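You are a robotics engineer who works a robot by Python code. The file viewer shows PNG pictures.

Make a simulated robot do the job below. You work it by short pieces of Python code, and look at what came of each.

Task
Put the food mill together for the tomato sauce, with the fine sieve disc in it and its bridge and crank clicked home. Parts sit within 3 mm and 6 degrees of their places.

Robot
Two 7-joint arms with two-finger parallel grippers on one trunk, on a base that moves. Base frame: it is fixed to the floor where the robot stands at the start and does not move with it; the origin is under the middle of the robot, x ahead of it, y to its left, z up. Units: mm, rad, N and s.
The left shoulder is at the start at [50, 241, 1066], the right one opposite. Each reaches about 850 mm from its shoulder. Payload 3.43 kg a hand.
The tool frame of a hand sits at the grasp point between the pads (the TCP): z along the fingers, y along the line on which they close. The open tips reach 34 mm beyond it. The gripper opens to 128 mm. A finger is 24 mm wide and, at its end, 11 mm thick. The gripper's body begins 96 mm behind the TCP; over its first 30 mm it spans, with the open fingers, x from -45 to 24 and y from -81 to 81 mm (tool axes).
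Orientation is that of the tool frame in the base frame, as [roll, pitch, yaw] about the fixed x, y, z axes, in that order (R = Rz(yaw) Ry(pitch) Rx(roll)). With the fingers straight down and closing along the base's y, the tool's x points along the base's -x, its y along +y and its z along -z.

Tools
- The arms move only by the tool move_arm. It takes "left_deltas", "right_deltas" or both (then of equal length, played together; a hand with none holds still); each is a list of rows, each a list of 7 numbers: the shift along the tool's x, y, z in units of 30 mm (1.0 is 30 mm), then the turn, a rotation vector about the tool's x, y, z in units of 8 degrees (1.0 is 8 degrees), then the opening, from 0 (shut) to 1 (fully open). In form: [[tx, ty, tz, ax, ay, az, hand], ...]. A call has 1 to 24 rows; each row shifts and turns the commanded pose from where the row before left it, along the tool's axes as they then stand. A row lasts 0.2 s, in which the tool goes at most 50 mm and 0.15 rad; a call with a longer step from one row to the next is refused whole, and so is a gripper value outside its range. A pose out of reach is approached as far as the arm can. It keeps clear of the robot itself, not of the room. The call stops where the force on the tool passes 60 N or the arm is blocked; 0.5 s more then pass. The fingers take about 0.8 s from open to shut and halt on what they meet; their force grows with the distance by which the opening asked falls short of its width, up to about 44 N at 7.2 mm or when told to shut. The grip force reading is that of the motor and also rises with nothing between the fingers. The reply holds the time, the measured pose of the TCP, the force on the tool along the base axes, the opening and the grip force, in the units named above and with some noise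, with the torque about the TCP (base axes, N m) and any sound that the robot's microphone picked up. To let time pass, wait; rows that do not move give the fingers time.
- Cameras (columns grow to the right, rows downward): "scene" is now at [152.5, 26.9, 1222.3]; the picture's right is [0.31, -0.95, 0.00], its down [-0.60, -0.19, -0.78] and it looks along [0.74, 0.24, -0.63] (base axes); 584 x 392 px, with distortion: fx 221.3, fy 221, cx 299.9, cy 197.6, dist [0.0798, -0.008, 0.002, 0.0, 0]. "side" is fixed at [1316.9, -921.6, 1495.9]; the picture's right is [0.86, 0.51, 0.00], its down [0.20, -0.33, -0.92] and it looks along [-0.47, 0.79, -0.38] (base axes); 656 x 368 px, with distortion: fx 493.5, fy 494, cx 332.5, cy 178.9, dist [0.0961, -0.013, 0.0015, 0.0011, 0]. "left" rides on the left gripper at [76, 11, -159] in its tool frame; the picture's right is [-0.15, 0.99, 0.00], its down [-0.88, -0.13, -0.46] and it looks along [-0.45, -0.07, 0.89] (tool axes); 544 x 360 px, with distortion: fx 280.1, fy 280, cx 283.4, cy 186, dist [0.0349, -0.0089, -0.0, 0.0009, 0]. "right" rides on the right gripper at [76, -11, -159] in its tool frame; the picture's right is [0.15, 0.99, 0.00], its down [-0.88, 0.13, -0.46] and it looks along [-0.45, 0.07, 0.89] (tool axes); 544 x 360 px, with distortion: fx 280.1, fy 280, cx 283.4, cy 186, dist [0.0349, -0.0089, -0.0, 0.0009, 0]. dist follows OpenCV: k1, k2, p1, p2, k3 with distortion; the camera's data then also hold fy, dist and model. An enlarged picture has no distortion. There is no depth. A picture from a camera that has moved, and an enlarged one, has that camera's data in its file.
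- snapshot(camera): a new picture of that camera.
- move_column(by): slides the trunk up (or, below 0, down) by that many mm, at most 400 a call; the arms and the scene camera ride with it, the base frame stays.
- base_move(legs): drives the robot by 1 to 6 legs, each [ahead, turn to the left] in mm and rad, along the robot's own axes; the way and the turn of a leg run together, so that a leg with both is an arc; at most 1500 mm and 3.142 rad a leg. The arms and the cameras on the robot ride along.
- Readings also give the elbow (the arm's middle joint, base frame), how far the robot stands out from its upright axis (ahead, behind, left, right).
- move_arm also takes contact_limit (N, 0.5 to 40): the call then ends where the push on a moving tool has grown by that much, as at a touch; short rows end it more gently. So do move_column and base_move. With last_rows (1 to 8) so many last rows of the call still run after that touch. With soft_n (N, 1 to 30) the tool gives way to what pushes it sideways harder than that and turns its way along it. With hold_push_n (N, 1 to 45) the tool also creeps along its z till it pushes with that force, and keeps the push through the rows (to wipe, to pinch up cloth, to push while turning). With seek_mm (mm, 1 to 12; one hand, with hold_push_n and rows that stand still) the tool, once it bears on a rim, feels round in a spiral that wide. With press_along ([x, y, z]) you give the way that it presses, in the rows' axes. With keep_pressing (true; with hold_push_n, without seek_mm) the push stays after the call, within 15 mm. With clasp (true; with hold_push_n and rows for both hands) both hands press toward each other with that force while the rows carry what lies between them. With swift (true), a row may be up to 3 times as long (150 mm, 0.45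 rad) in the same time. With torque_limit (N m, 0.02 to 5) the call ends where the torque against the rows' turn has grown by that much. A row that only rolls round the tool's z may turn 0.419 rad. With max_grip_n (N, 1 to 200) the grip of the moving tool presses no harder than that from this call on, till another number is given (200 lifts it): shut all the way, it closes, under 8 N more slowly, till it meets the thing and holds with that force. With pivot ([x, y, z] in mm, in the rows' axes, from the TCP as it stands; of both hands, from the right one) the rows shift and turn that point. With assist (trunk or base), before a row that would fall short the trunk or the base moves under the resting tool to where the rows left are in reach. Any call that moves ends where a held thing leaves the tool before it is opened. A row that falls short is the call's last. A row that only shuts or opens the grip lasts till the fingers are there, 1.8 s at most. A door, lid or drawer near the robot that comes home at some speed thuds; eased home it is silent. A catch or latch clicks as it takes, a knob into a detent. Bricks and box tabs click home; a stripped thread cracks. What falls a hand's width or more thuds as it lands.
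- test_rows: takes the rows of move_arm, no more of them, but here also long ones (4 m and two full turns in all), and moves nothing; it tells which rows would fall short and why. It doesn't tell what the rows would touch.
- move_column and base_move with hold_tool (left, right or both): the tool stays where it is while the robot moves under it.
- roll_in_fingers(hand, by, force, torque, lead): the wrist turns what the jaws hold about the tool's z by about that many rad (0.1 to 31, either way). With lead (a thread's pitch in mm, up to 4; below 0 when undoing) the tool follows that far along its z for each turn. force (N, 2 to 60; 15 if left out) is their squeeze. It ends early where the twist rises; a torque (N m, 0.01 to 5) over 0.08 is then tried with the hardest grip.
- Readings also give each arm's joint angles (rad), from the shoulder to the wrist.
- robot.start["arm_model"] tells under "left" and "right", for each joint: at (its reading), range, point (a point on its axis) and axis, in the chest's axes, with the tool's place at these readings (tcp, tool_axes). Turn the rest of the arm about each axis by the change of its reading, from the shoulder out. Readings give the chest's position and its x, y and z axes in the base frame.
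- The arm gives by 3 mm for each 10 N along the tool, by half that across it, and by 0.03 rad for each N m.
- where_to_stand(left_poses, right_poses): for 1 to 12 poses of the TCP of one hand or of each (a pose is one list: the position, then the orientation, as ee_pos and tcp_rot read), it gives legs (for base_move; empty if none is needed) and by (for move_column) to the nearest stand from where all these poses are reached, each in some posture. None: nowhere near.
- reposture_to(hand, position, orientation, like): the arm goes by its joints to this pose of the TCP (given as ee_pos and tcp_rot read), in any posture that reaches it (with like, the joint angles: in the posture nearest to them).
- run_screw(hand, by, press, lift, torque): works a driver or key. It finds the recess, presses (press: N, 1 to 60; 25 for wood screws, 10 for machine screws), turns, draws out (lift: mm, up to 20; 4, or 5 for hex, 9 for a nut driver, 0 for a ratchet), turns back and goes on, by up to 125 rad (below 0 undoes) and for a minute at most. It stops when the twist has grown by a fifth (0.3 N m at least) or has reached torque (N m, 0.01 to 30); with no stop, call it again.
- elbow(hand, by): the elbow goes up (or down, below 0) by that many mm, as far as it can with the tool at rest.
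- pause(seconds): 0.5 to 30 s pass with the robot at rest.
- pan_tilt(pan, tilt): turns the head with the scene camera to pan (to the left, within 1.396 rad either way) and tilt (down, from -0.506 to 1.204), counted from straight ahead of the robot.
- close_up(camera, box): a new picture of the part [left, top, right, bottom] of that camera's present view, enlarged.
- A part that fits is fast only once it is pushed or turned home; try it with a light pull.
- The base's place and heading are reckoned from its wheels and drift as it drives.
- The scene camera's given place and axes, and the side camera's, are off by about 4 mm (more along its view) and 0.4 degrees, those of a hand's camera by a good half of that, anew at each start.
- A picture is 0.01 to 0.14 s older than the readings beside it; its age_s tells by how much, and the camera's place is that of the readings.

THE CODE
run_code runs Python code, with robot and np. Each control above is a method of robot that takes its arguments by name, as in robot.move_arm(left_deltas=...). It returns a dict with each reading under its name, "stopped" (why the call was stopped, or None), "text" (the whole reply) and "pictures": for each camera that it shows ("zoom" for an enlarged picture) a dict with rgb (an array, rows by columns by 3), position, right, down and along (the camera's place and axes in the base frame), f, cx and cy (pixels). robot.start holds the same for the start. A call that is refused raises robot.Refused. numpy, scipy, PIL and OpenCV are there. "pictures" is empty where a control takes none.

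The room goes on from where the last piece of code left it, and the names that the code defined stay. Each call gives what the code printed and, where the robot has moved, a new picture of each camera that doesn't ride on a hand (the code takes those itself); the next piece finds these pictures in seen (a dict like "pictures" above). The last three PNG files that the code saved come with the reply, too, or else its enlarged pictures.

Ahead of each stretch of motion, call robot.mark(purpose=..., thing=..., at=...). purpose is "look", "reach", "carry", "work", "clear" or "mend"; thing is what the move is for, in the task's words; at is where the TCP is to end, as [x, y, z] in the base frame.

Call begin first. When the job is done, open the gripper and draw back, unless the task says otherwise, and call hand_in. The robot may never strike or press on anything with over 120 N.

Request:
begin()

```text
The code runs in /workdir/runs/start0.
t: 0.0
left_ee_pos: [377.3, 226.6, 1208.1]
left_tcp_rot: [-3.14, 0.001, -3.14]
left_ft_force: [0.2, -0.1, -0.1]
left_wrist_torque: [0.0, 0.0, -0.03]
left_opening: 128.1
left_grasp_force: 0.1
left_joint angles: [-0.429, 2.56, 1.101, 1.356, 2.426, -1.993, 0.737]
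left_elbow: [169.1, 394.8, 1304.5]
right_ee_pos: [481.3, -109.7, 1159.9]
right_tcp_rot: [-3.141, -0.001, 3.139]
right_ft_force: [0.2, 0.0, 0.2]
right_wrist_torque: [-0.03, 0.0, 0.0]
right_opening: 128.2
right_grasp_force: 0.0
right_joint angles: [2.258, 0.237, -1.642, 0.97, -1.044, 2.011, -2.313]
right_elbow: [288.3, -295.4, 1258.3]
trunk travel left (down, up): [-238.0, 163.0]
robot x, y, heading: [-0.7, -2.9, -0.003]
stands out: [529.0, 280.0, 470.0, 360.0]
chest position: [0.2, 1.0, 1065.8]
chest axes: [[1.0, 0.0, 0.0], [0.0, 1.0, 0.0], [0.0, 0.0, 1.0]]
head pan, tilt: [0.314, 0.677]
at 0 s; pictures: scene, side
```

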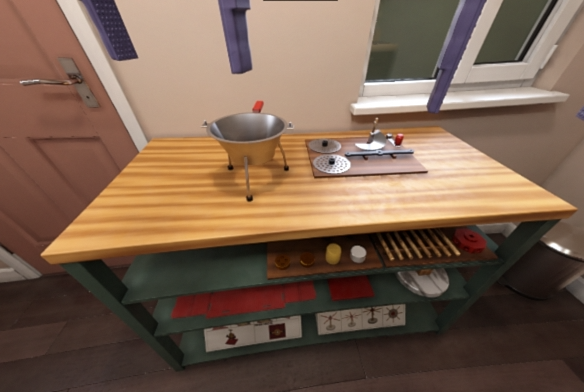

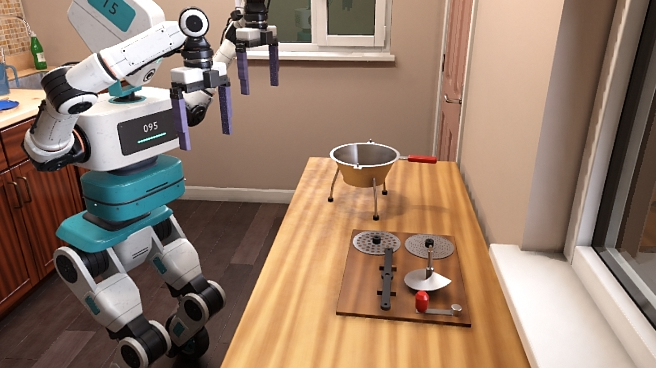

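```python
from PIL import Image
import cv2
print(robot.start.keys())
print(robot.start['arm_model'])
def cu(cam,box,name):
    r=robot.close_up(camera=cam,box=box)
    p=r['pictures']['zoom']
    Image.fromarray(p['rgb']).save(name)
    print(name,p['rgb'].shape,{k:v for k,v in p.items() if k!='rgb'})
    return p
a=cu('side',[325,215,485,335],'a.png')
b=cu('side',[315,125,445,225],'b.png')
c=cu('scene',[295,105,435,190],'c.png')
```

```text
dict_keys(['stopped', 'text', 't', 'left_ee_pos', 'left_tcp_rot', 'left_ft_force', 'left_wrist_torque', 'left_opening', 'left_grasp_force', 'left_joint angles', 'left_elbow', 'right_ee_pos', 'right_tcp_rot', 'right_ft_force', 'right_wrist_torque', 'right_opening', 'right_grasp_force', 'right_joint angles', 'right_elbow', 'trunk travel left (down, up)', 'robot x, y, heading', 'stands out', 'chest position', 'chest axes', 'head pan, tilt', 'pictures', 'arm_model'])
{'left': {'at': [-0.43005, 2.55987, 1.10078, 1.35612, 2.42531, -1.99317, 0.73635], 'range': [[-1.15192, 2.96706], [-0.40143, 2.56563], [-2.56563, 2.56563], [0.03491, 2.51327], [-2.86234, 2.86234], [-2.00713, 2.00713], [-3.00197, 3.00197]], 'point': [[50.0, 176.7, 0.0], [50.0, 241.1, 0.0], [82.4, 292.2, 70.6], [170.3, 396.6, 240.6], [239.4, 351.8, 293.9], [377.3, 227.2, 378.0], [377.4, 227.2, 323.0]], 'axis': [[0.0, -1.0, 0.0], [0.909, 0.0, -0.4169], [-0.3483, -0.5494, -0.7595], [0.7066, 0.3785, -0.5979], [-0.676, 0.6108, -0.4123], [-0.6703, -0.7421, -0.0005], [-0.0023, 0.0014, 1.0]], 'slides': [False, False, False, False, False, False, False], 'tcp': [377.8, 226.9, 142.0], 'tool_axes': [[-1.0, -0.0018, -0.0023], [-0.0018, 1.0, -0.0014], [0.0023, -0.0014, -1.0]]}, 'right': {'at': [2.25776, 0.23736, -1.64201, 0.96953, -1.04353, 2.00992, -2.31326], 'range': [[-1.15192, 2.96706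], [-0.40143, 2.56563], [-2.56563, 2.56563], [0.03491, 2.51327], [-2.86234, 2.86234], [-2.00713, 2.00713], [-3.00197, 3.00197]], 'point': [[50.0, -176.8, 0.0], [50.0, -241.2, 0.0], [119.9, -263.0, 57.3], [287.5, -294.6, 192.9], [356.1, -245.5, 242.9], [480.9, -109.5, 329.8], [480.9, -109.5, 274.8]], 'axis': [[0.0, -1.0, 0.0], [0.6341, 0.0, -0.7732], [0.7515, -0.2351, 0.6164], [-0.6196, 0.0692, 0.7819], [0.6119, 0.6665, 0.4259], [-0.7367, 0.6763, 0.0], [0.0005, 0.0006, -1.0]], 'slides': [False, False, False, False, False, False, False], 'tcp': [481.0, -109.4, 93.8], 'tool_axes': [[-1.0, 0.0002, -0.0005], [0.0002, 1.0, 0.0006], [0.0005, 0.0006, -1.0]]}}
a.png (373, 656, 3) {'position': array([1316.9, -921.6, 1495.9]), 'right': array([0.8598, 0.5107, 0.    ]), 'down': array([ 0.196 , -0.33  , -0.9234]), 'along': array([-0.4716,  0.7939, -0.3838]), 'f': 1551.0, 'cx': 102.6, 'cy': -111.9, 'age_s': 0.107}
b.png (373, 656, 3) {'position': array([1316.9, -921.6, 1495.9]), 'right': array([0.8598, 0.5107, 0.    ]), 'down': array([ 0.196 , -0.33  , -0.9234]), 'along': array([-0.4716,  0.7939, -0.3838]), 'f': 1845.2, 'cx': 151.4, 'cy': 201.0, 'age_s': 0.107}
c.png (391, 584, 3) {'position': array([ 152.5,   26.9, 1222.3]), 'right': array([ 0.3098, -0.9508,  0.    ]), 'down': array([-0.5962, -0.1943, -0.7789]), 'along': array([ 0.7406,  0.2413, -0.6271]), 'f': 947.8, 'cx': 20.8, 'cy': 408.3, 'age_s': 0.023}
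at 0 s; pictures: a.png, b.png, c.png
```

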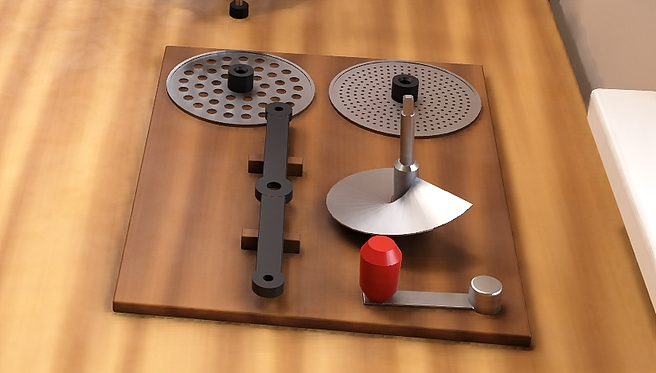

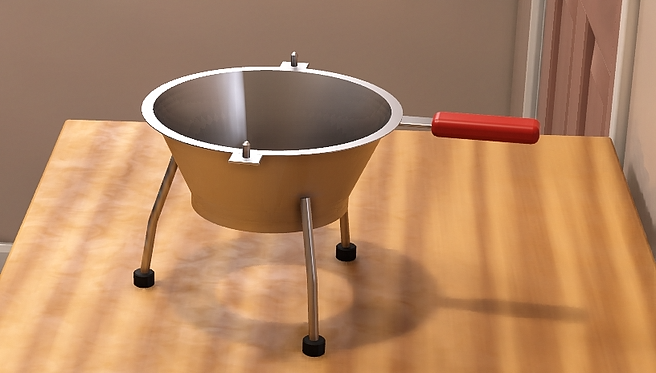

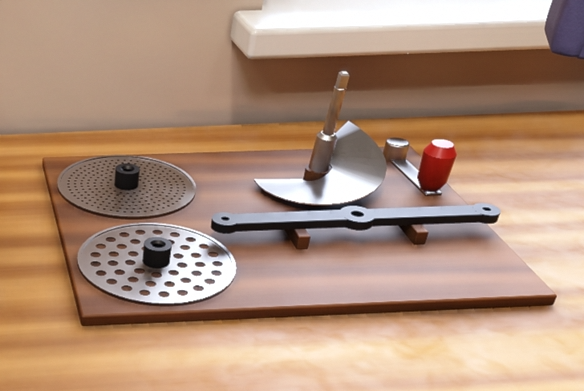

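```python
d=cu('scene',[310,295,415,345],'a.png')
e=cu('scene',[195,305,310,360],'b.png')
f=cu('scene',[190,90,310,210],'c.png')
```

```text
a.png (391, 584, 3) {'position': array([ 152.5,   26.9, 1222.3]), 'right': array([ 0.3098, -0.9508,  0.    ]), 'down': array([-0.5962, -0.1943, -0.7789]), 'along': array([ 0.7406,  0.2413, -0.6271]), 'f': 1272.8, 'cx': -56.1, 'cy': -484.7, 'age_s': 0.023}
b.png (391, 584, 3) {'position': array([ 152.5,   26.9, 1222.3]), 'right': array([ 0.3098, -0.9508,  0.    ]), 'down': array([-0.5962, -0.1943, -0.7789]), 'along': array([ 0.7406,  0.2413, -0.6271]), 'f': 1161.5, 'cx': 532.0, 'cy': -486.2, 'age_s': 0.023}
c.png (391, 584, 3) {'position': array([ 152.5,   26.9, 1222.3]), 'right': array([ 0.3098, -0.9508,  0.    ]), 'down': array([-0.5962, -0.1943, -0.7789]), 'along': array([ 0.7406,  0.2413, -0.6271]), 'f': 730.5, 'cx': 453.2, 'cy': 350.3, 'age_s': 0.023}
at 0 s; pictures: a.png, b.png, c.png
```

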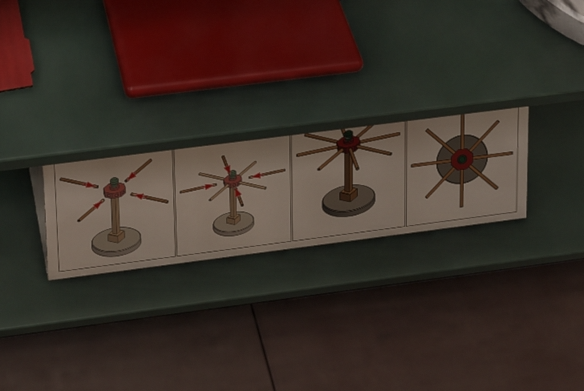

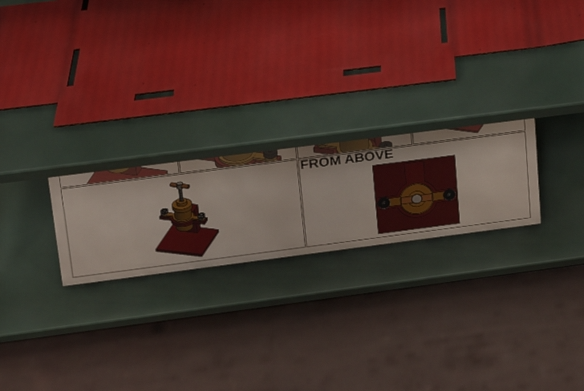

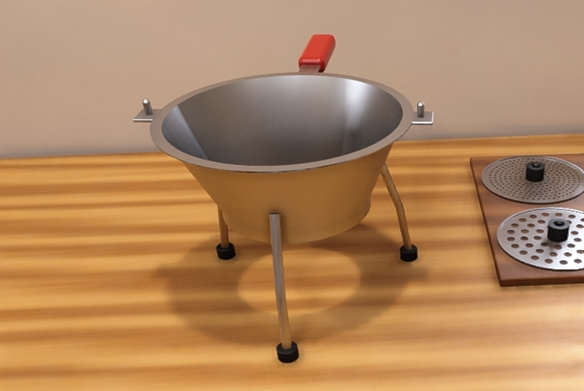

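```python
def ray(p,uv):
    u,v=uv
    if 'dist' in p and p['dist'] is not None:
        K=np.array([[p['f'],0,p['cx']],[0,p.get('fy',p['f']),p['cy']],[0,0,1.]])
        x,y=cv2.undistortPoints(np.array([[[u,v]]],float),K,np.array(p['dist'],float))[0,0]
    else:
        x=(u-p['cx'])/p['f'];y=(v-p['cy'])/p['f']
    d=x*np.array(p['right'])+y*np.array(p['down'])+np.array(p['along'])
    return np.array(p['position'],float),d/np.linalg.norm(d)
def tri(*obs):
    A=np.zeros((3,3));B=np.zeros(3);rs=[]
    for p,uv in obs:
        o,d=ray(p,uv);M=np.eye(3)-np.outer(d,d);A+=M;B+=M@o;rs.append((o,M))
    X=np.linalg.solve(A,B)
    return X.round(1),[round(float(np.linalg.norm(M@(X-o))),1) for o,M in rs]
def onz(p,uv,z):
    o,d=ray(p,uv);return o+d*(z-o[2])/d[2]
def proj(p,X):
    X=np.atleast_2d(np.array(X,float))-np.array(p['position'])
    c=np.stack([X@np.array(p['right']),X@np.array(p['down']),X@np.array(p['along'])],1)
    if 'dist' in p and p['dist'] is not None:
        K=np.array([[p['f'],0,p['cx']],[0,p.get('fy',p['f']),p['cy']],[0,0,1.]])
        return cv2.projectPoints(c,np.zeros(3),np.zeros(3),K,np.array(p['dist'],float))[0][:,0]
    return np.stack([c[:,0]/c[:,2]*p['f']+p['cx'],c[:,1]/c[:,2]*p['f']+p['cy']],1)
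for n,ua,uc in [('fine hub',(405,79),(126,166)),('coarse hub',(240,69),(157,244)),('shaft top',(408,97),(343,73)),('bridge L',(279,108),(226,219)),('bridge mid',(273,186),(357,213)),('bridge R',(268,278),(487,209)),('knob top',(381,243),(442,143)),('crank hub',(486,284),(397,142)),('board c1',(166,46),(82,319)),('board c2',(113,303),(556,295)),('board c3',(483,66),(43,158)),('blade tip',(472,205),(349,121))]:
    print(n,tri((a,ua),(c,uc)))
for n,ub,uf in [('pinL',(294,53),(146,100)),('pinR',(246,142),(421,102)),('foot',(144,275),(287,349)),('footR',(314,343),(408,251)),('footL',(346,249),(225,249))]:
    print(n,tri((b,ub),(f,uf)))
g1=cu('side',[395,228,475,298],'a.png')
g2=cu('side',[405,280,475,325],'b.png')
g3=cu('scene',[350,112,415,160],'c.png')
for cam in ['left','right']:
    r=robot.snapshot(camera=cam);print({k:v for k,v in r['pictures'][cam].items() if k!='rgb'})
    Image.fromarray(r['pictures'][cam]['rgb']).save(cam+'0.jpg')
```

```text
fine hub (array([953.9, 186.5, 851.2]), [1.4, 1.4])
coarse hub (array([826.6, 131.9, 849. ]), [0.1, 0.1])
shaft top (array([1012.8,   16. ,  935.8]), [0.4, 0.4])
bridge L (array([883.5,  85.9, 851. ]), [0.7, 0.7])
bridge mid (array([926.8, -17.6, 851.1]), [0.0, 0.0])
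bridge R (array([ 970.6, -121.4,  850.9]), [1.0, 1.0])
knob top (array([1033.8,  -80. ,  877.5]), [0.1, 0.1])
crank hub (array([1098.3,  -47.7,  848. ]), [0.2, 0.2])
board c1 (array([735. , 168.7, 828.1]), [0.8, 0.8])
board c2 (array([ 879.9, -173.2,  829.2]), [0.7, 0.7])
board c3 (array([993. , 277.6, 830.4]), [0.7, 0.7])
blade tip (array([1.0703e+03, 9.0000e-01, 8.7330e+02]), [0.1, 0.1])
pinL (array([ 644.3,  453.6, 1002.8]), [2.1, 2.1])
pinR (array([ 712.4,  236.8, 1003. ]), [1.1, 1.1])
foot (array([575.1, 315.1, 827.9]), [0.4, 0.4])
footR (array([758. , 273.1, 828.5]), [0.5, 0.5])
footL (array([701.5, 453.7, 828.8]), [1.2, 1.2])
a.png (373, 656, 3) {'position': array([1316.9, -921.6, 1495.9]), 'right': array([0.8598, 0.5107, 0.    ]), 'down': array([ 0.196 , -0.33  , -0.9234]), 'along': array([-0.4716,  0.7939, -0.3838]), 'f': 2652.2, 'cx': -217.8, 'cy': -261.1, 'age_s': 0.107}
b.png (373, 656, 3) {'position': array([1316.9, -921.6, 1495.9]), 'right': array([0.8598, 0.5107, 0.    ]), 'down': array([ 0.196 , -0.33  , -0.9234]), 'along': array([-0.4716,  0.7939, -0.3838]), 'f': 4126.8, 'cx': -559.9, 'cy': -833.0, 'age_s': 0.107}
c.png (391, 584, 3) {'position': array([ 152.5,   26.9, 1222.3]), 'right': array([ 0.3098, -0.9508,  0.    ]), 'down': array([-0.5962, -0.1943, -0.7789]), 'along': array([ 0.7406,  0.2413, -0.6271]), 'f': 1818.4, 'cx': -374.0, 'cy': 695.3, 'age_s': 0.023}
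{'position': array([ 301.1,  238.5, 1366.9]), 'right': array([ 0.145 ,  0.9894, -0.0014]), 'down': array([ 0.8797, -0.1283,  0.4578]), 'along': array([ 0.4528, -0.0677, -0.8891]), 'f': 280.1, 'cx': 283.4, 'cy': 186.0, 'fy': 280.0, 'dist': array([ 0.0349, -0.0089, -0.    ,  0.0009,  0.    ]), 'model': 'radial', 'age_s': 0.049}
{'position': array([ 405.7, -120.5, 1319.4]), 'right': array([-0.1469,  0.9892,  0.0016]), 'down': array([0.8805, 0.1299, 0.4559]), 'along': array([ 0.4507,  0.0685, -0.89  ]), 'f': 280.1, 'cx': 283.4, 'cy': 186.0, 'fy': 280.0, 'dist': array([ 0.0349, -0.0089, -0.    ,  0.0009,  0.    ]), 'model': 'radial', 'age_s': 0.054}
at 0 s; pictures: a.png, b.png, c.png
```

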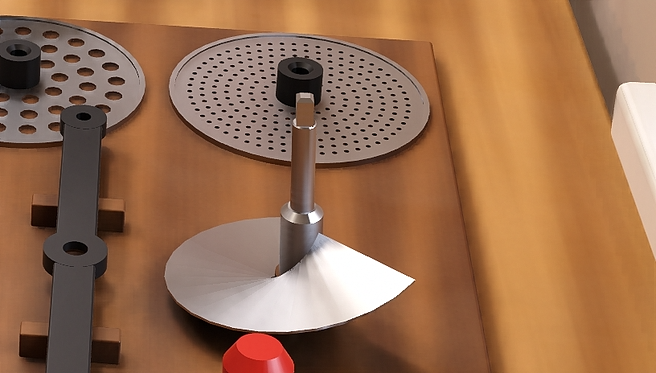

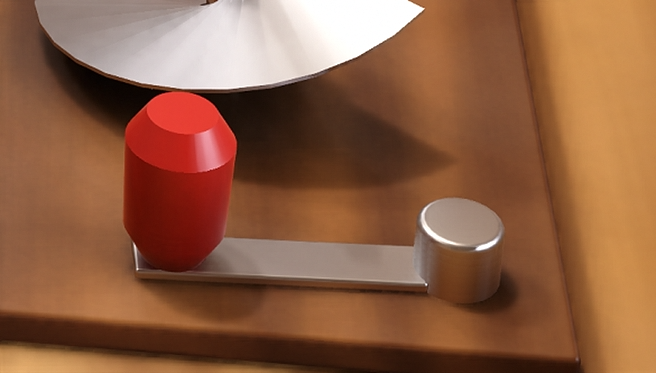

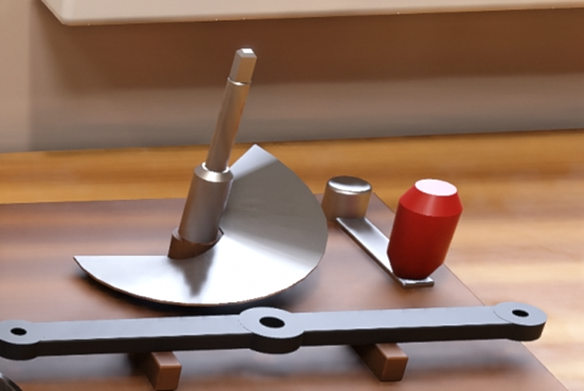

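```python
S=robot.start['pictures']['scene'];D=robot.start['pictures']['side']
th=0.401
def uv_(X): return np.array([X[0]*np.cos(th)+X[1]*np.sin(th),-X[0]*np.sin(th)+X[1]*np.cos(th),X[2]]).round(1)
print(tri((S,(42,256)),(D,(309,157))), tri((S,(150,139)),(D,(456,162))))
for q in [(42,256),(577,207),(150,139),(440,127)]:
    X=onz(S,q,820);print(X.round(),uv_(X))
for q in [(309,157),(222,367)]:
    X=onz(D,q,820);print(X.round(),uv_(X))
for q in [(180,368),(443,333)]:
    X=onz(S,q,0);print('leg',X.round(),uv_(X))
P={'disc':[953.9,186.5,868],'shaft':[1012.8,16,930],'bridge':[926.8,-17.6,872],'crank':[1098.3,-47.7,866],'bowl':[678,345,940],'bowlhi':[678,345,1130]}
for k,v in P.items(): print(k,uv_(v))
poses=[v+[np.pi,0,np.pi+th] for v in P.values()]
print(robot.where_to_stand(right_poses=poses)['text'])
print(robot.where_to_stand(left_poses=poses)['text'])
h=cu('side',[0,100,330,368],'a.png')
```

```text
(array([284.2, 632.1, 816.5]), [0.1, 0.1]) (array([804.3, 886.6, 816.1]), [3.5, 3.5])
[283. 627. 820.] [505.2 466.5 820. ]
[ 812. -499.  820.] [ 552.6 -776.1  820. ]
[804. 887. 820.] [1085.9  502.6  820. ]
[1315. -265.  820.] [1106.9 -757.6  820. ]
[289. 624. 820.] [510.1 461.9 820. ]
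[ 772. -404.  820.] [ 553.1 -673.3  820. ]
leg [306. 628.   0.] [526.9 458.4   0. ]
leg [ 816. -488.    0.] [ 560.6 -767.4    0. ]
disc [ 951.  -200.6  868. ]
shaft [ 938.7 -380.6  930. ]
bridge [ 846.4 -378.   872. ]
crank [ 992.6 -472.6  866. ]
bowl [758.9  53.  940. ]
bowlhi [ 758.9   53.  1130. ]
legs: [[0.0, -0.464], [335.4, 0.0], [0.0, 2.035]]
by: 100.0
legs: [[0.0, -0.675], [480.2, 0.0], [0.0, 0.152]]
by: 100.0
a.png (373, 656, 3) {'position': array([1316.9, -921.6, 1495.9]), 'right': array([0.8598, 0.5107, 0.    ]), 'down': array([ 0.196 , -0.33  , -0.9234]), 'along': array([-0.4716,  0.7939, -0.3838]), 'f': 695.3, 'cx': 462.8, 'cy': 110.8, 'age_s': 0.107}
at 0 s; pictures: scene, side, a.png
```

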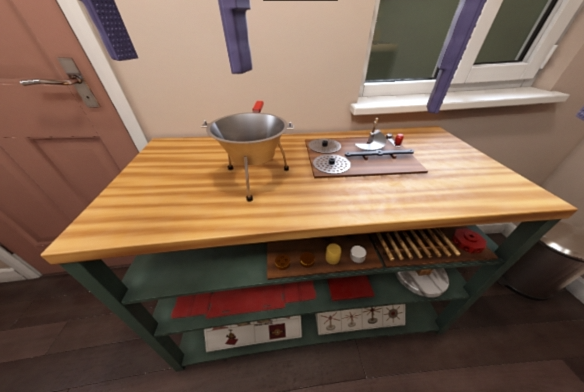

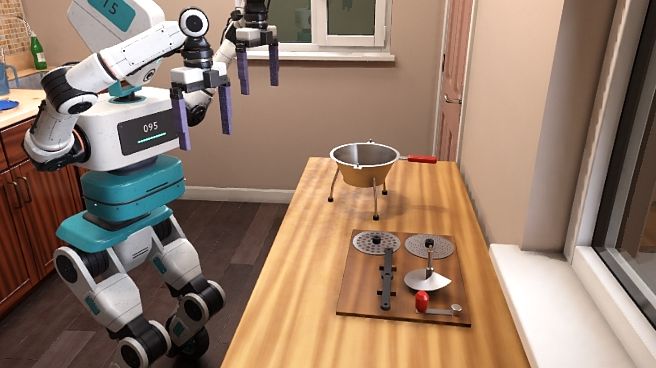

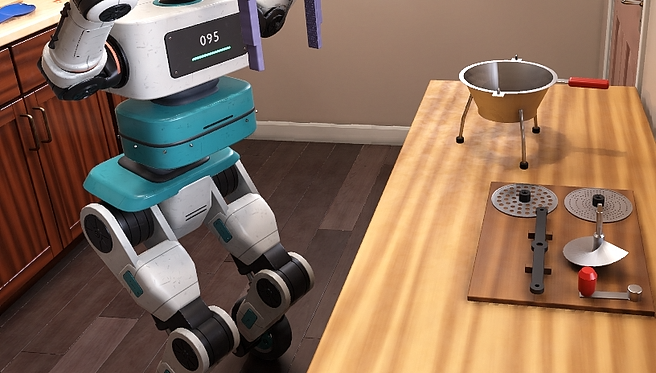

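```python
from scipy.spatial.transform import Rotation as Rot
from scipy.optimize import least_squares, minimize
th=0.438
# knees
def sym(uL,uR):
    r=least_squares(lambda x:np.r_[proj(D,[x[0],x[1],x[2]])[0]-uL,proj(D,[x[0],-x[1],x[2]])[0]-uR],[100,150,400]);return r.x.round(),r.fun.round(1)
print('knee',sym((207,297),(148,338)),'knee front',sym((225,298),(166,340)))
AM=robot.start['arm_model']['right']
def fk(q,AM=AM):
    R=np.eye(3);t=np.zeros(3);el=None
    for i in range(7):
        Ri=Rot.from_rotvec(np.array(AM['axis'][i])/np.linalg.norm(AM['axis'][i])*(q[i]-AM['at'][i])).as_matrix();p=np.array(AM['point'][i])
        if i==3: el=R@p+t
        t=R@(p-Ri@p)+t;R=R@Ri
    return R@np.array(AM['tcp'])+t,R@np.array(AM['tool_axes']).T,el
rg=np.array(AM['range'])
def Rdown(yaw): return Rot.from_euler('xyz',[np.pi,0,np.pi+yaw]).as_matrix()
def ik(p,R,q0):
    def res(q):
        P_,R_,_=fk(q)
        m=np.minimum(q-rg[:,0],rg[:,1]-q)
        return np.r_[(P_-p),200*Rot.from_matrix(R_@R.T).as_rotvec(),3*np.maximum(0,0.6-m),0.3*(q-q0)]
    r=least_squares(res,np.clip(q0,rg[:,0]+1e-3,rg[:,1]-1e-3),bounds=(rg[:,0],rg[:,1]))
    return r.x,np.linalg.norm(r.fun[:6])
def evalstand(u,v,hd,col):
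    b=np.array([u*np.cos(th)-v*np.sin(th),u*np.sin(th)+v*np.cos(th),1066+col]);Rz=Rot.from_euler('z',hd).as_matrix()
    print('stand',b.round(),hd)
    q=np.array(AM['at'])
    for n,yw in [('disc',.4),('bowlhi',.8),('bowl',.8),('shaft',.4),('bowlhi',.3),('bridge',.4+1.57),('bowlhi',.3+1.57),('bridge',.4-1.57),('bowlhi',.3-1.57),('crank',.4),('bowlhi',.3)]:
        q,e=ik(Rz.T@(np.array(P[n])-b),Rz.T@Rdown(yw),q)
        print(' ',n,round(yw,2),q.round(2),round(e,1),np.minimum(q-rg[:,0],rg[:,1]-q).min().round(2),(Rz@fk(q)[2]+b).round())
evalstand(235,-230,1.15,130)
evalstand(250,-190,1.05,130)
```

```text
knee (array([171., 125., 426.]), array([-0.6, -0.8,  0.5,  0.7])) knee front (array([257., 126., 453.]), array([-0.8, -1.1,  0.7,  1. ]))
stand [ 310. -109. 1196.] 1.15
  disc 0.4 [ 1.6   0.95 -1.97  1.1  -1.38  1.25 -2.27] 0.0 0.6 [ 851.  -81. 1195.]
  bowlhi 0.8 [ 2.12  0.29 -2.04  1.04 -0.98  1.6  -2.16] 0.0 0.4 [ 724.   49. 1345.]
  bowl 0.8 [ 1.76  0.38 -1.97  1.22 -1.29  1.33 -2.02] 0.0 0.6 [ 760.   64. 1243.]
  shaft 0.4 [ 1.84  1.45 -1.97  1.38 -1.51  1.44 -2.47] 0.0 0.53 [ 852. -236. 1203.]
  bowlhi 0.3 [ 2.12  0.29 -2.04  1.04 -0.98  1.6  -1.66] 0.0 0.4 [ 724.   49. 1345.]
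  bridge 1.97 [ 2.11  1.46 -2.57  2.05 -2.04  1.3  -3.  ] 93.8 0.0 [ 851. -243. 1205.]
  bowlhi 1.87 [ 1.76  0.37 -1.31  1.16 -1.57  1.91 -3.  ] 16.7 0.0 [ 756.   64. 1256.]
  bridge -1.17 [ 1.42  1.64 -1.71  1.79 -1.63  1.29 -0.66] 0.0 0.72 [ 834. -290. 1193.]
  bowlhi -1.27 [ 2.11  0.29 -2.04  1.04 -0.98  1.61 -0.09] 0.0 0.4 [ 725.   49. 1345.]
  crank 0.4 [ 1.32  1.37 -1.61  0.9  -1.43  1.32 -2.88] 0.0 0.12 [ 857. -211. 1175.]
  bowlhi 0.3 [ 2.12  0.29 -2.04  1.04 -0.98  1.6  -1.66] 0.0 0.4 [ 725.   49. 1345.]
stand [ 307.  -66. 1196.] 1.05
  disc 0.4 [ 1.61  0.9  -1.97  1.13 -1.39  1.25 -2.29] 0.0 0.6 [ 845.  -78. 1196.]
  bowlhi 0.8 [ 2.15  0.27 -2.03  1.15 -0.95  1.57 -2.15] 0.0 0.44 [ 727.   49. 1355.]
  bowl 0.8 [ 1.77  0.35 -1.97  1.32 -1.3   1.31 -2.  ] 0.0 0.6 [ 765.   66. 1248.]
  shaft 0.4 [ 1.82  1.38 -1.97  1.37 -1.49  1.43 -2.52] 0.0 0.48 [ 840. -227. 1207.]
  bowlhi 0.3 [ 2.15  0.27 -2.03  1.15 -0.95  1.57 -1.65] 0.0 0.44 [ 727.   49. 1355.]
  bridge 1.97 [ 2.08  1.39 -2.57  2.07 -2.06  1.26 -3.  ] 98.1 0.0 [ 837. -235. 1214.]
  bowlhi 1.87 [ 1.73  0.33 -1.26  1.23 -1.57  1.94 -3.  ] 13.0 0.0 [ 760.   71. 1250.]
  bridge -1.17 [ 1.36  1.59 -1.65  1.78 -1.63  1.29 -0.72] 0.0 0.71 [ 817. -285. 1191.]
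  bowlhi -1.27 [ 2.15  0.27 -2.03  1.15 -0.96  1.57 -0.08] 0.0 0.44 [ 728.   49. 1354.]
  crank 0.4 [ 1.31  1.28 -1.56  0.84 -1.46  1.34 -2.94] 0.1 0.06 [ 846. -197. 1168.]
  bowlhi 0.3 [ 2.15  0.27 -2.03  1.15 -0.95  1.57 -1.65] 0.0 0.44 [ 727.   49. 1354.]
at 0 s; pictures: none, as the robot has not moved
```

```python
robot.mark(purpose='reach',thing='fine sieve disc',at=[954,186,868])
r=robot.move_column(by=120);print(r['text'])
h=cu('side',[0,130,330,368],'a.png')
```

```text
t: 2.0
left_ee_pos: [377.7, 226.8, 1327.8]
left_tcp_rot: [-3.14, 0.001, -3.14]
left_ft_force: [-0.1, 0.2, 0.1]
left_wrist_torque: [-0.04, 0.01, 0.03]
left_opening: 128.1
left_grasp_force: 0.1
left_joint angles: [-0.431, 2.559, 1.101, 1.356, 2.424, -1.993, 0.737]
left_elbow: [170.9, 397.1, 1426.8]
right_ee_pos: [481.0, -109.4, 1280.3]
right_tcp_rot: [-3.141, -0.001, 3.139]
right_ft_force: [-0.6, -0.6, -0.2]
right_wrist_torque: [0.0, 0.01, -0.05]
right_opening: 128.2
right_grasp_force: 0.1
right_joint angles: [2.257, 0.237, -1.641, 0.97, -1.044, 2.011, -2.313]
right_elbow: [287.5, -295.0, 1378.4]
trunk travel left (down, up): [-358.0, 43.0]
robot x, y, heading: [-0.7, -2.9, -0.003]
stands out: [529.0, 280.0, 470.0, 360.0]
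chest position: [0.3, 0.3, 1185.7]
chest axes: [[1.0, 0.0, -0.0002], [0.0, 1.0, 0.0], [0.0002, 0.0, 1.0]]
head pan, tilt: [0.314, 0.677]
a.png (373, 656, 3) {'position': array([1316.9, -921.6, 1495.9]), 'right': array([0.8598, 0.5107, 0.    ]), 'down': array([ 0.196 , -0.33  , -0.9234]), 'along': array([-0.4716,  0.7939, -0.3838]), 'f': 783.7, 'cx': 521.6, 'cy': 77.4, 'age_s': 0.124}
at 2 s; pictures: scene, side, a.png
```

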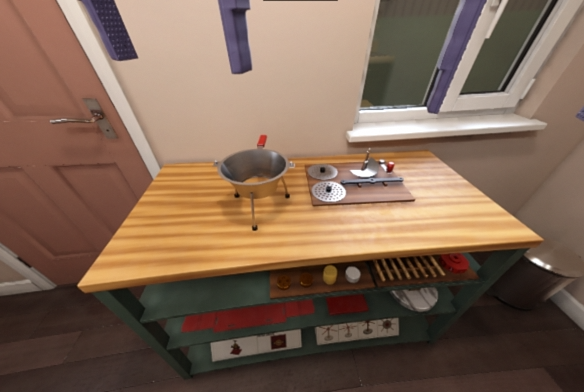

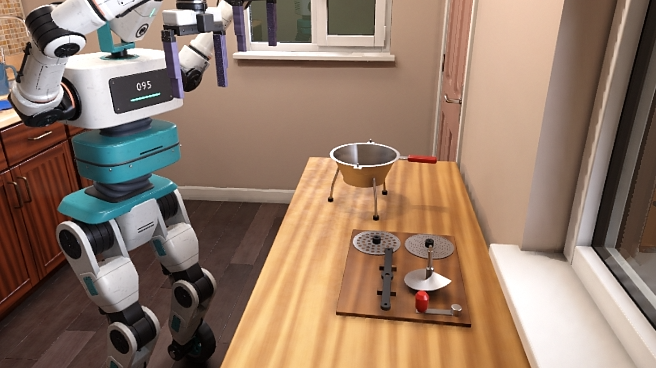

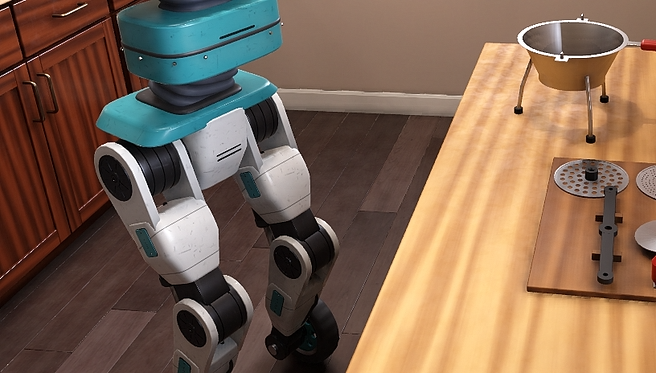

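```python
c_hi=robot.close_up(camera='scene',box=[300,140,420,210])['pictures']['zoom']
f_hi=robot.close_up(camera='scene',box=[205,135,305,205])['pictures']['zoom']
Image.fromarray(f_hi['rgb']).save('a.png')
r=robot.base_move(legs=[[0,-0.365],[318,0],[0,1.62]]);print(r['text'])
r=robot.pan_tilt(pan=-0.72,tilt=0.62);print(r['text'])
```

```text
t: 9.3
left_ee_pos: [171.1, 311.8, 1328.7]
left_tcp_rot: [-3.14, 0.001, -1.827]
left_ft_force: [0.2, 0.1, 0.5]
left_wrist_torque: [0.03, 0.01, 0.01]
left_opening: 128.1
left_grasp_force: 0.0
left_joint angles: [-0.429, 2.56, 1.101, 1.354, 2.424, -1.993, 0.735]
left_elbow: [-46.5, 151.8, 1423.3]
right_ee_pos: [522.2, 325.0, 1278.5]
right_tcp_rot: [3.141, 0.0, -1.828]
right_ft_force: [0.4, -0.7, -0.2]
right_wrist_torque: [0.0, -0.02, 0.01]
right_opening: 128.2
right_grasp_force: 0.1
right_joint angles: [2.257, 0.237, -1.639, 0.97, -1.045, 2.012, -2.313]
right_elbow: [653.9, 93.0, 1379.3]
trunk travel left (down, up): [-357.0, 44.0]
robot x, y, heading: [291.8, -108.3, 1.315]
stands out: [529.0, 280.0, 470.0, 360.0]
chest position: [293.8, -112.5, 1187.6]
chest axes: [[0.2551, 0.9669, 0.0], [-0.9669, 0.2551, 0.0003], [0.0003, 0.0, 1.0]]
head pan, tilt: [0.314, 0.677]
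t: 11.0
left_ee_pos: [170.6, 311.9, 1328.7]
left_tcp_rot: [-3.14, 0.001, -1.827]
left_ft_force: [-0.5, 0.2, -0.1]
left_wrist_torque: [-0.02, -0.02, -0.04]
left_opening: 128.1
left_grasp_force: 0.0
left_joint angles: [-0.431, 2.56, 1.101, 1.354, 2.424, -1.995, 0.735]
left_elbow: [-45.9, 152.5, 1427.7]
right_ee_pos: [521.7, 325.1, 1278.5]
right_tcp_rot: [3.141, 0.0, -1.828]
right_ft_force: [-0.7, 0.5, 0.1]
right_wrist_torque: [0.03, 0.0, -0.01]
right_opening: 128.2
right_grasp_force: 0.0
right_joint angles: [2.257, 0.237, -1.639, 0.97, -1.045, 2.012, -2.311]
right_elbow: [653.9, 93.0, 1379.3]
trunk travel left (down, up): [-357.0, 44.0]
robot x, y, heading: [291.7, -108.2, 1.315]
stands out: [529.0, 280.0, 470.0, 360.0]
chest position: [293.5, -112.4, 1187.6]
chest axes: [[0.2549, 0.967, 0.0], [-0.967, 0.2549, 0.0], [0.0, 0.0, 1.0]]
head pan, tilt: [-0.719, 0.62]
at 11 s; pictures: scene, side, a.png
```

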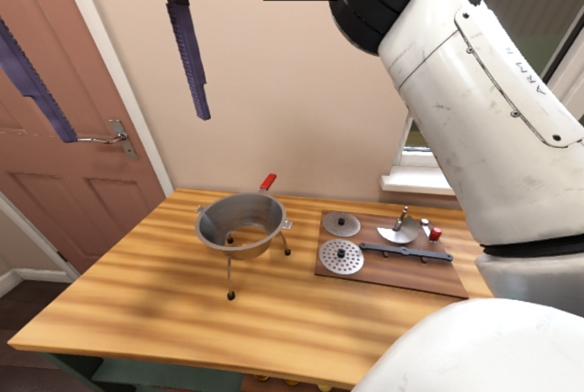

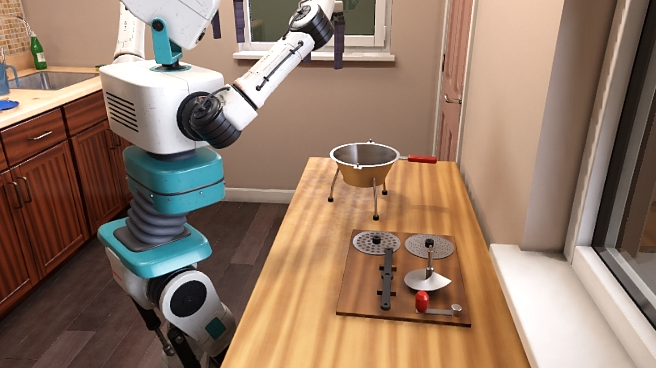

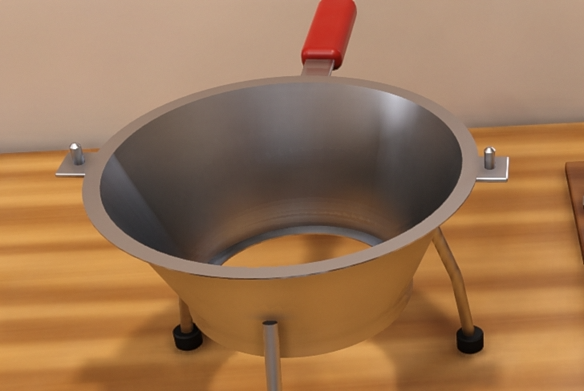

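```python
last=r
def snap(cam,name=None,scale=2):
    r=robot.snapshot(camera=cam);p=r['pictures'][cam]
    if name: Image.fromarray(p['rgb']).resize((p['rgb'].shape[1]*scale,p['rgb'].shape[0]*scale),Image.LANCZOS).save(name)
    return p
r=robot.snapshot(camera='right');print(r['text'],r.keys())
s1=cu('scene',[185,185,305,265],'a.png')
s2=cu('scene',[310,195,470,300],'b.png')
h1=snap('right','c.png')
print(proj(s1,[[644.3,453.6,1002.8],[712.4,236.8,1003]]))
print(proj(s2,[[953.9,186.5,851.2],[1012.8,16,935.8],[926.8,-17.6,851.1]]))
```

```text
taken dict_keys(['stopped', 'text', 'taken', 'pictures'])
a.png (391, 584, 3) {'position': array([ 385.2,    5. , 1347. ]), 'right': array([ 0.5596, -0.8288,  0.    ]), 'down': array([-0.4811, -0.3248, -0.8143]), 'along': array([ 0.6749,  0.4556, -0.5805]), 'f': 1090.3, 'cx': 556.9, 'cy': 61.9, 'age_s': 0.033}
b.png (391, 584, 3) {'position': array([ 385.2,    5. , 1347. ]), 'right': array([ 0.5596, -0.8288,  0.    ]), 'down': array([-0.4811, -0.3248, -0.8143]), 'along': array([ 0.6749,  0.4556, -0.5805]), 'f': 838.5, 'cx': -36.4, 'cy': 10.2, 'age_s': 0.033}
[[129.84690323  80.58536126]
 [538.21868828 160.15792369]]
[[150.14552766  89.32045512]
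 [393.46562316  47.05461918]
 [383.18981391 206.5431265 ]]
at 11 s; pictures: a.png, b.png, c.png
```

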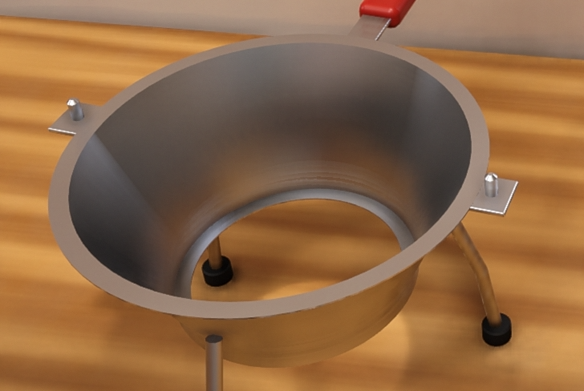

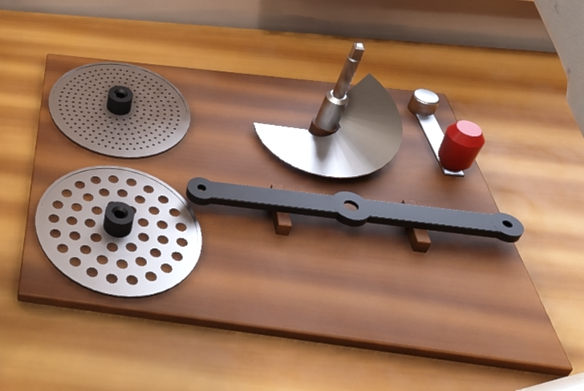

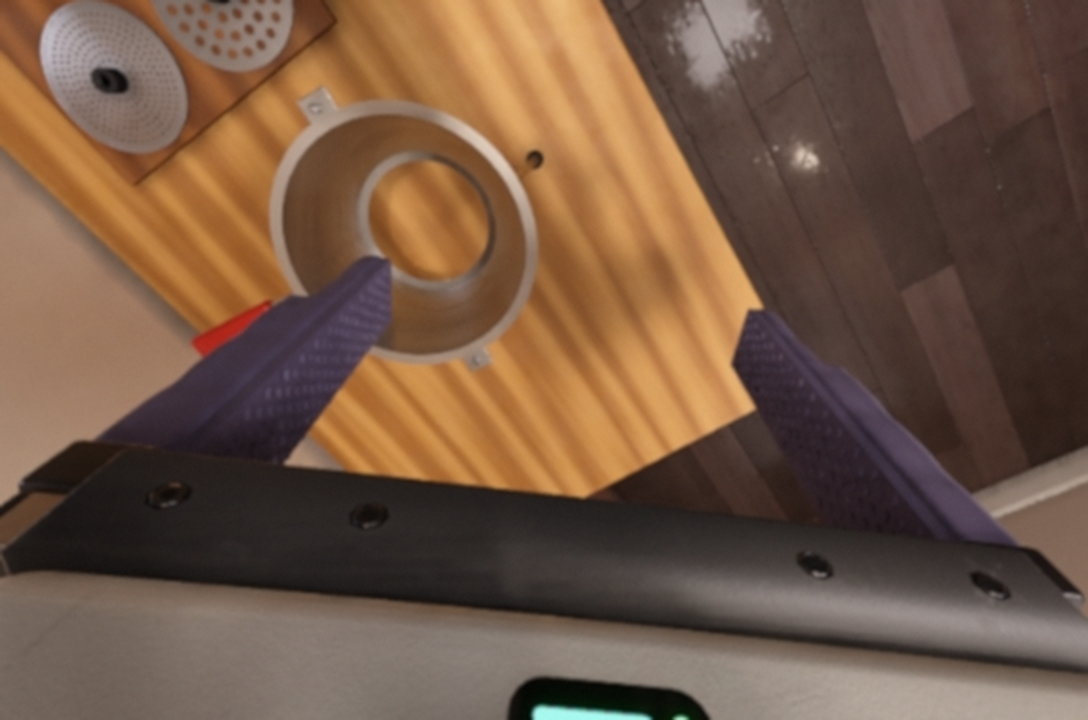

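```python
h1a=cu('right',[110,35,290,195],'a.png')
h1b=cu('right',[0,0,180,110],'b.png')
l1=snap('left','c.png')
print(tri((h1,(317/2,106/2)),(s1,(491,176))),tri((h1,(480/2,358/2)),(s1,(73,100))),tri((h1,(103/2,80/2)),(s2,(120,91))))
```

```text
a.png (358, 544, 3) {'position': array([ 514.7,  247.7, 1439.3]), 'right': array([-0.9936,  0.1132,  0.0021]), 'down': array([0.1018, 0.8842, 0.4561]), 'along': array([ 0.0498,  0.4534, -0.89  ]), 'f': 632.6, 'cx': 458.3, 'cy': 338.0, 'age_s': 0.031}
b.png (358, 544, 3) {'position': array([ 514.7,  247.7, 1439.3]), 'right': array([-0.9936,  0.1132,  0.0021]), 'down': array([0.1018, 0.8842, 0.4561]), 'along': array([ 0.0498,  0.4534, -0.89  ]), 'f': 871.4, 'cx': 860.9, 'cy': 575.3, 'age_s': 0.031}
(array([ 685.1,  243.6, 1009.9]), [0.7, 0.7]) (array([ 607. ,  441.1, 1019.4]), [1.6, 1.6]) (array([925.1, 202.8, 862.9]), [1.2, 1.2])
at 11 s; pictures: a.png, b.png, c.png
```

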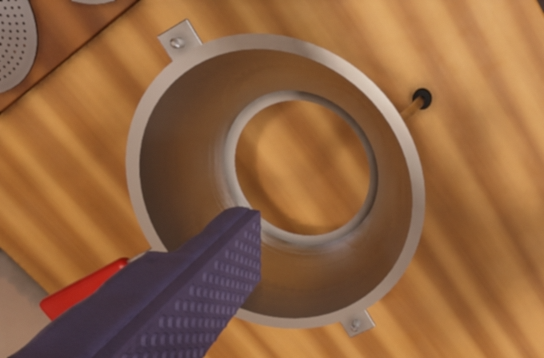

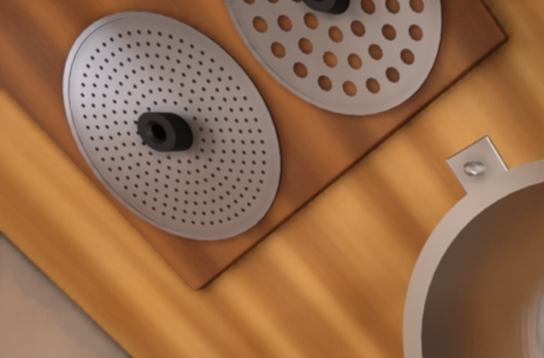

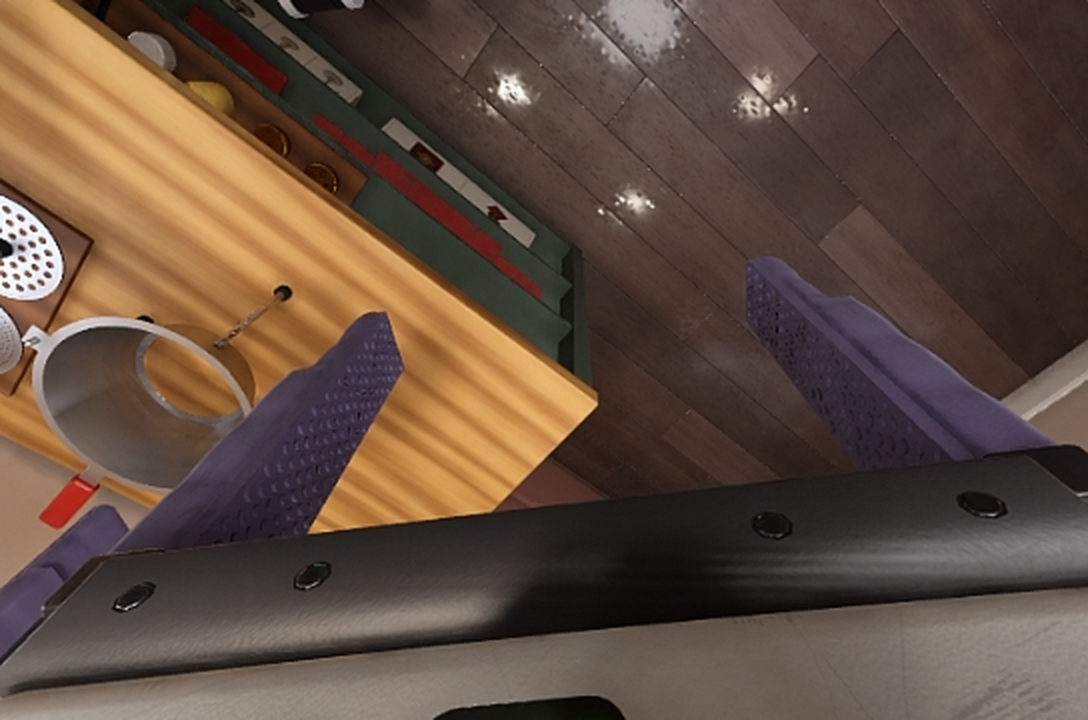

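```python
for n,z,obs in [('pinR',1003,[(h1a,(175,42)),(s1,(491,176))]),('pinL',1003,[(h1a,(353,324)),(s1,(73,100))]),('fine',850,[(h1b,(155,131)),(s2,(120,91))]),('c1',829,[(h1b,(508,36)),(s2,(18,295))]),('c3',829,[(h1b,(197,290)),(s2,(47,53))])]:
    print(n,[onz(p,q,z).round(1) for p,q in obs])
def pose(r): return np.array(r['right_ee_pos'],float),Rot.from_euler('xyz',r['right_tcp_rot']).as_matrix()
def rows_from(p0,R0,ps,Rs,gs):
    rows=[];p=p0;R=R0
    for pn,Rn,g in zip(ps,Rs,gs):
        rows.append([*(R.T@(pn-p)/30),*(Rot.from_matrix(R.T@Rn).as_rotvec()/np.radians(8)),float(g)]);p=pn;R=Rn
    return [[float(x) for x in r] for r in rows]
def prof(n,acc=0.25):
    t=(np.arange(n)+.5)/n;v=np.minimum(1,np.minimum(t,1-t)/acc);s=np.cumsum(v);return s/s[-1]
def path(wps,rad=40):
    wps=[np.array(w,float) for w in wps];out=[wps[0]]
    for i in range(1,len(wps)-1):
        a_,b_,c_=wps[i-1:i+2];l1=np.linalg.norm(b_-a_);l2=np.linalg.norm(c_-b_)
        A=b_+(a_-b_)/l1*min(rad,l1/2);C=b_+(c_-b_)/l2*min(rad,l2/2)
        for t in np.linspace(0,1,15): out.append((1-t)**2*A+2*t*(1-t)*b_+t*t*C)
    out.append(wps[-1]);out=np.array(out);s=np.r_[0,np.cumsum(np.linalg.norm(np.diff(out,axis=0),axis=1)+1e-9)]
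    return out,s
def plan(wps,R1,g0,g1=None,step=42,rad=50,start=None,rot_span=(0,1),nmin=2):
    p0,R0=start if start is not None else CMD
    pts,s=path([p0]+list(wps),rad);rv=Rot.from_matrix(R0.T@R1).as_rotvec()
    if g1 is None:g1=g0
    for n in range(nmin,80):
        f_=prof(n);fr=np.clip((f_-rot_span[0])/(rot_span[1]-rot_span[0]),0,1)
        if np.diff(np.r_[0,f_]).max()*s[-1]<=step and np.diff(np.r_[0,fr]).max()*np.linalg.norm(rv)<=0.148:break
    ps=np.stack([np.interp(f_*s[-1],s,pts[:,k]) for k in range(3)],1)
    Rs=[R0@Rot.from_rotvec(rv*x).as_matrix() for x in fr]
    return rows_from(p0,R0,ps,Rs,g0+(g1-g0)*f_)
def advance(st,rows):
    p,R=st
    for r in rows:
        p=p+R@(np.array(r[:3])*30);R=R@Rot.from_rotvec(np.array(r[3:6])*np.radians(8)).as_matrix()
    return p,R
def show(r):
    for l in r['text'].split('\n'):
        if not l.startswith(('left_','stands','chest axes','head','trunk')): print(l)
def run(rows,**kw):
    global last,CMD
    last=robot.move_arm(right_deltas=rows,**kw);CMD=advance(CMD,rows);show(last)
    p,R=pose(last);print('cmd',CMD[0].round(1),'err',(p-CMD[0]).round(1),Rot.from_matrix(R@CMD[1].T).as_rotvec().round(4))
    return last
CMD=pose(last)
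rows=plan([[850,240,1090],[931,207,990]],Rdown(-1.3),1,0.4)
print(len(rows));print(robot.test_rows(right_deltas=rows[:24])['text'])
```

```text
pinR [array([ 691.4,  243.3, 1003. ]), array([ 690.5,  248.7, 1003. ])]
pinL [array([ 617.9,  448.8, 1003. ]), array([ 616.7,  463.8, 1003. ])]
fine [array([935.5, 201. , 850. ]), array([938. , 208.4, 850. ])]
c1 [array([717.2, 175. , 829. ]), array([716.3, 181.2, 829. ])]
c3 [array([968.2, 293.2, 829. ]), array([973.1, 301.9, 829. ])]
24
every row is in reach
at 11 s; pictures: scene, side
```

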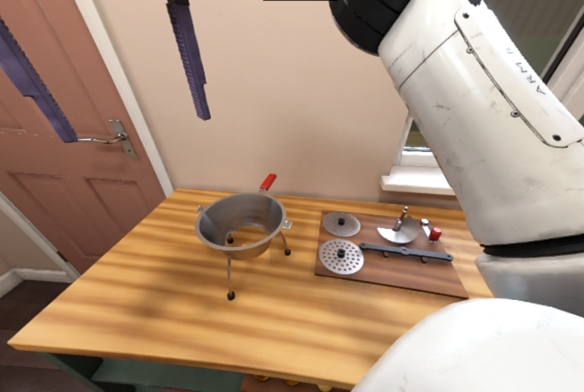

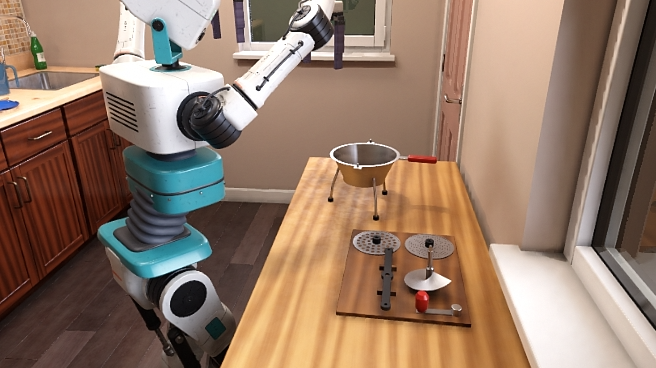

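```python
robot.mark(purpose='reach',thing='fine sieve disc',at=[935,202,870])
rows=plan([[935,202,1040],[935,202,935]],Rdown(-1.3),1,0.4,rad=120)
print(len(rows));run(rows)
def hz(box,name=None):
    p=robot.close_up(camera='right',box=box)['pictures']['zoom']
    if name: Image.fromarray(p['rgb']).resize((p['rgb'].shape[1]*2,p['rgb'].shape[0]*2),Image.LANCZOS).save(name)
    return p
h2=snap('right','a.png');print({k:v for k,v in h2.items() if k!='rgb'})
q=proj(h2,[935,202,840])[0];print(q)
h2a=hz([q[0]-120,max(0,q[1]-80),q[0]+120,q[1]+80],'b.png')
```

```text
24
t: 16.2
right_ee_pos: [935.7, 200.6, 935.5]
right_tcp_rot: [3.142, 0.005, 1.841]
right_ft_force: [0.1, -0.1, -0.5]
right_wrist_torque: [0.01, 0.01, 0.0]
right_opening: 51.0
right_grasp_force: 0.1
right_joint angles: [1.948, 1.206, -2.157, 1.278, -1.377, 1.393, -0.511]
right_elbow: [843.8, -80.2, 1223.0]
right joints allow a turn about the tool's z of: [3.491, -2.443]
robot x, y, heading: [291.7, -108.2, 1.315]
chest position: [293.5, -112.5, 1187.7]
cmd [935. 202. 935.] err [ 0.7 -1.4  0.5] [-0.0049 -0.0009 -0.0006]
{'position': array([ 905.5,  273. , 1094.6]), 'right': array([ 0.9147,  0.4042, -0.0013]), 'down': array([ 0.3596, -0.812 ,  0.4598]), 'along': array([ 0.1848, -0.4211, -0.888 ]), 'f': 280.1, 'cx': 283.4, 'cy': 186.0, 'fy': 280.0, 'dist': array([ 0.0349, -0.0089, -0.    ,  0.0009,  0.    ]), 'model': 'radial', 'age_s': 0.039}
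[281.92466614 133.66673006]
at 16 s; pictures: scene, side, a.png, b.png
```

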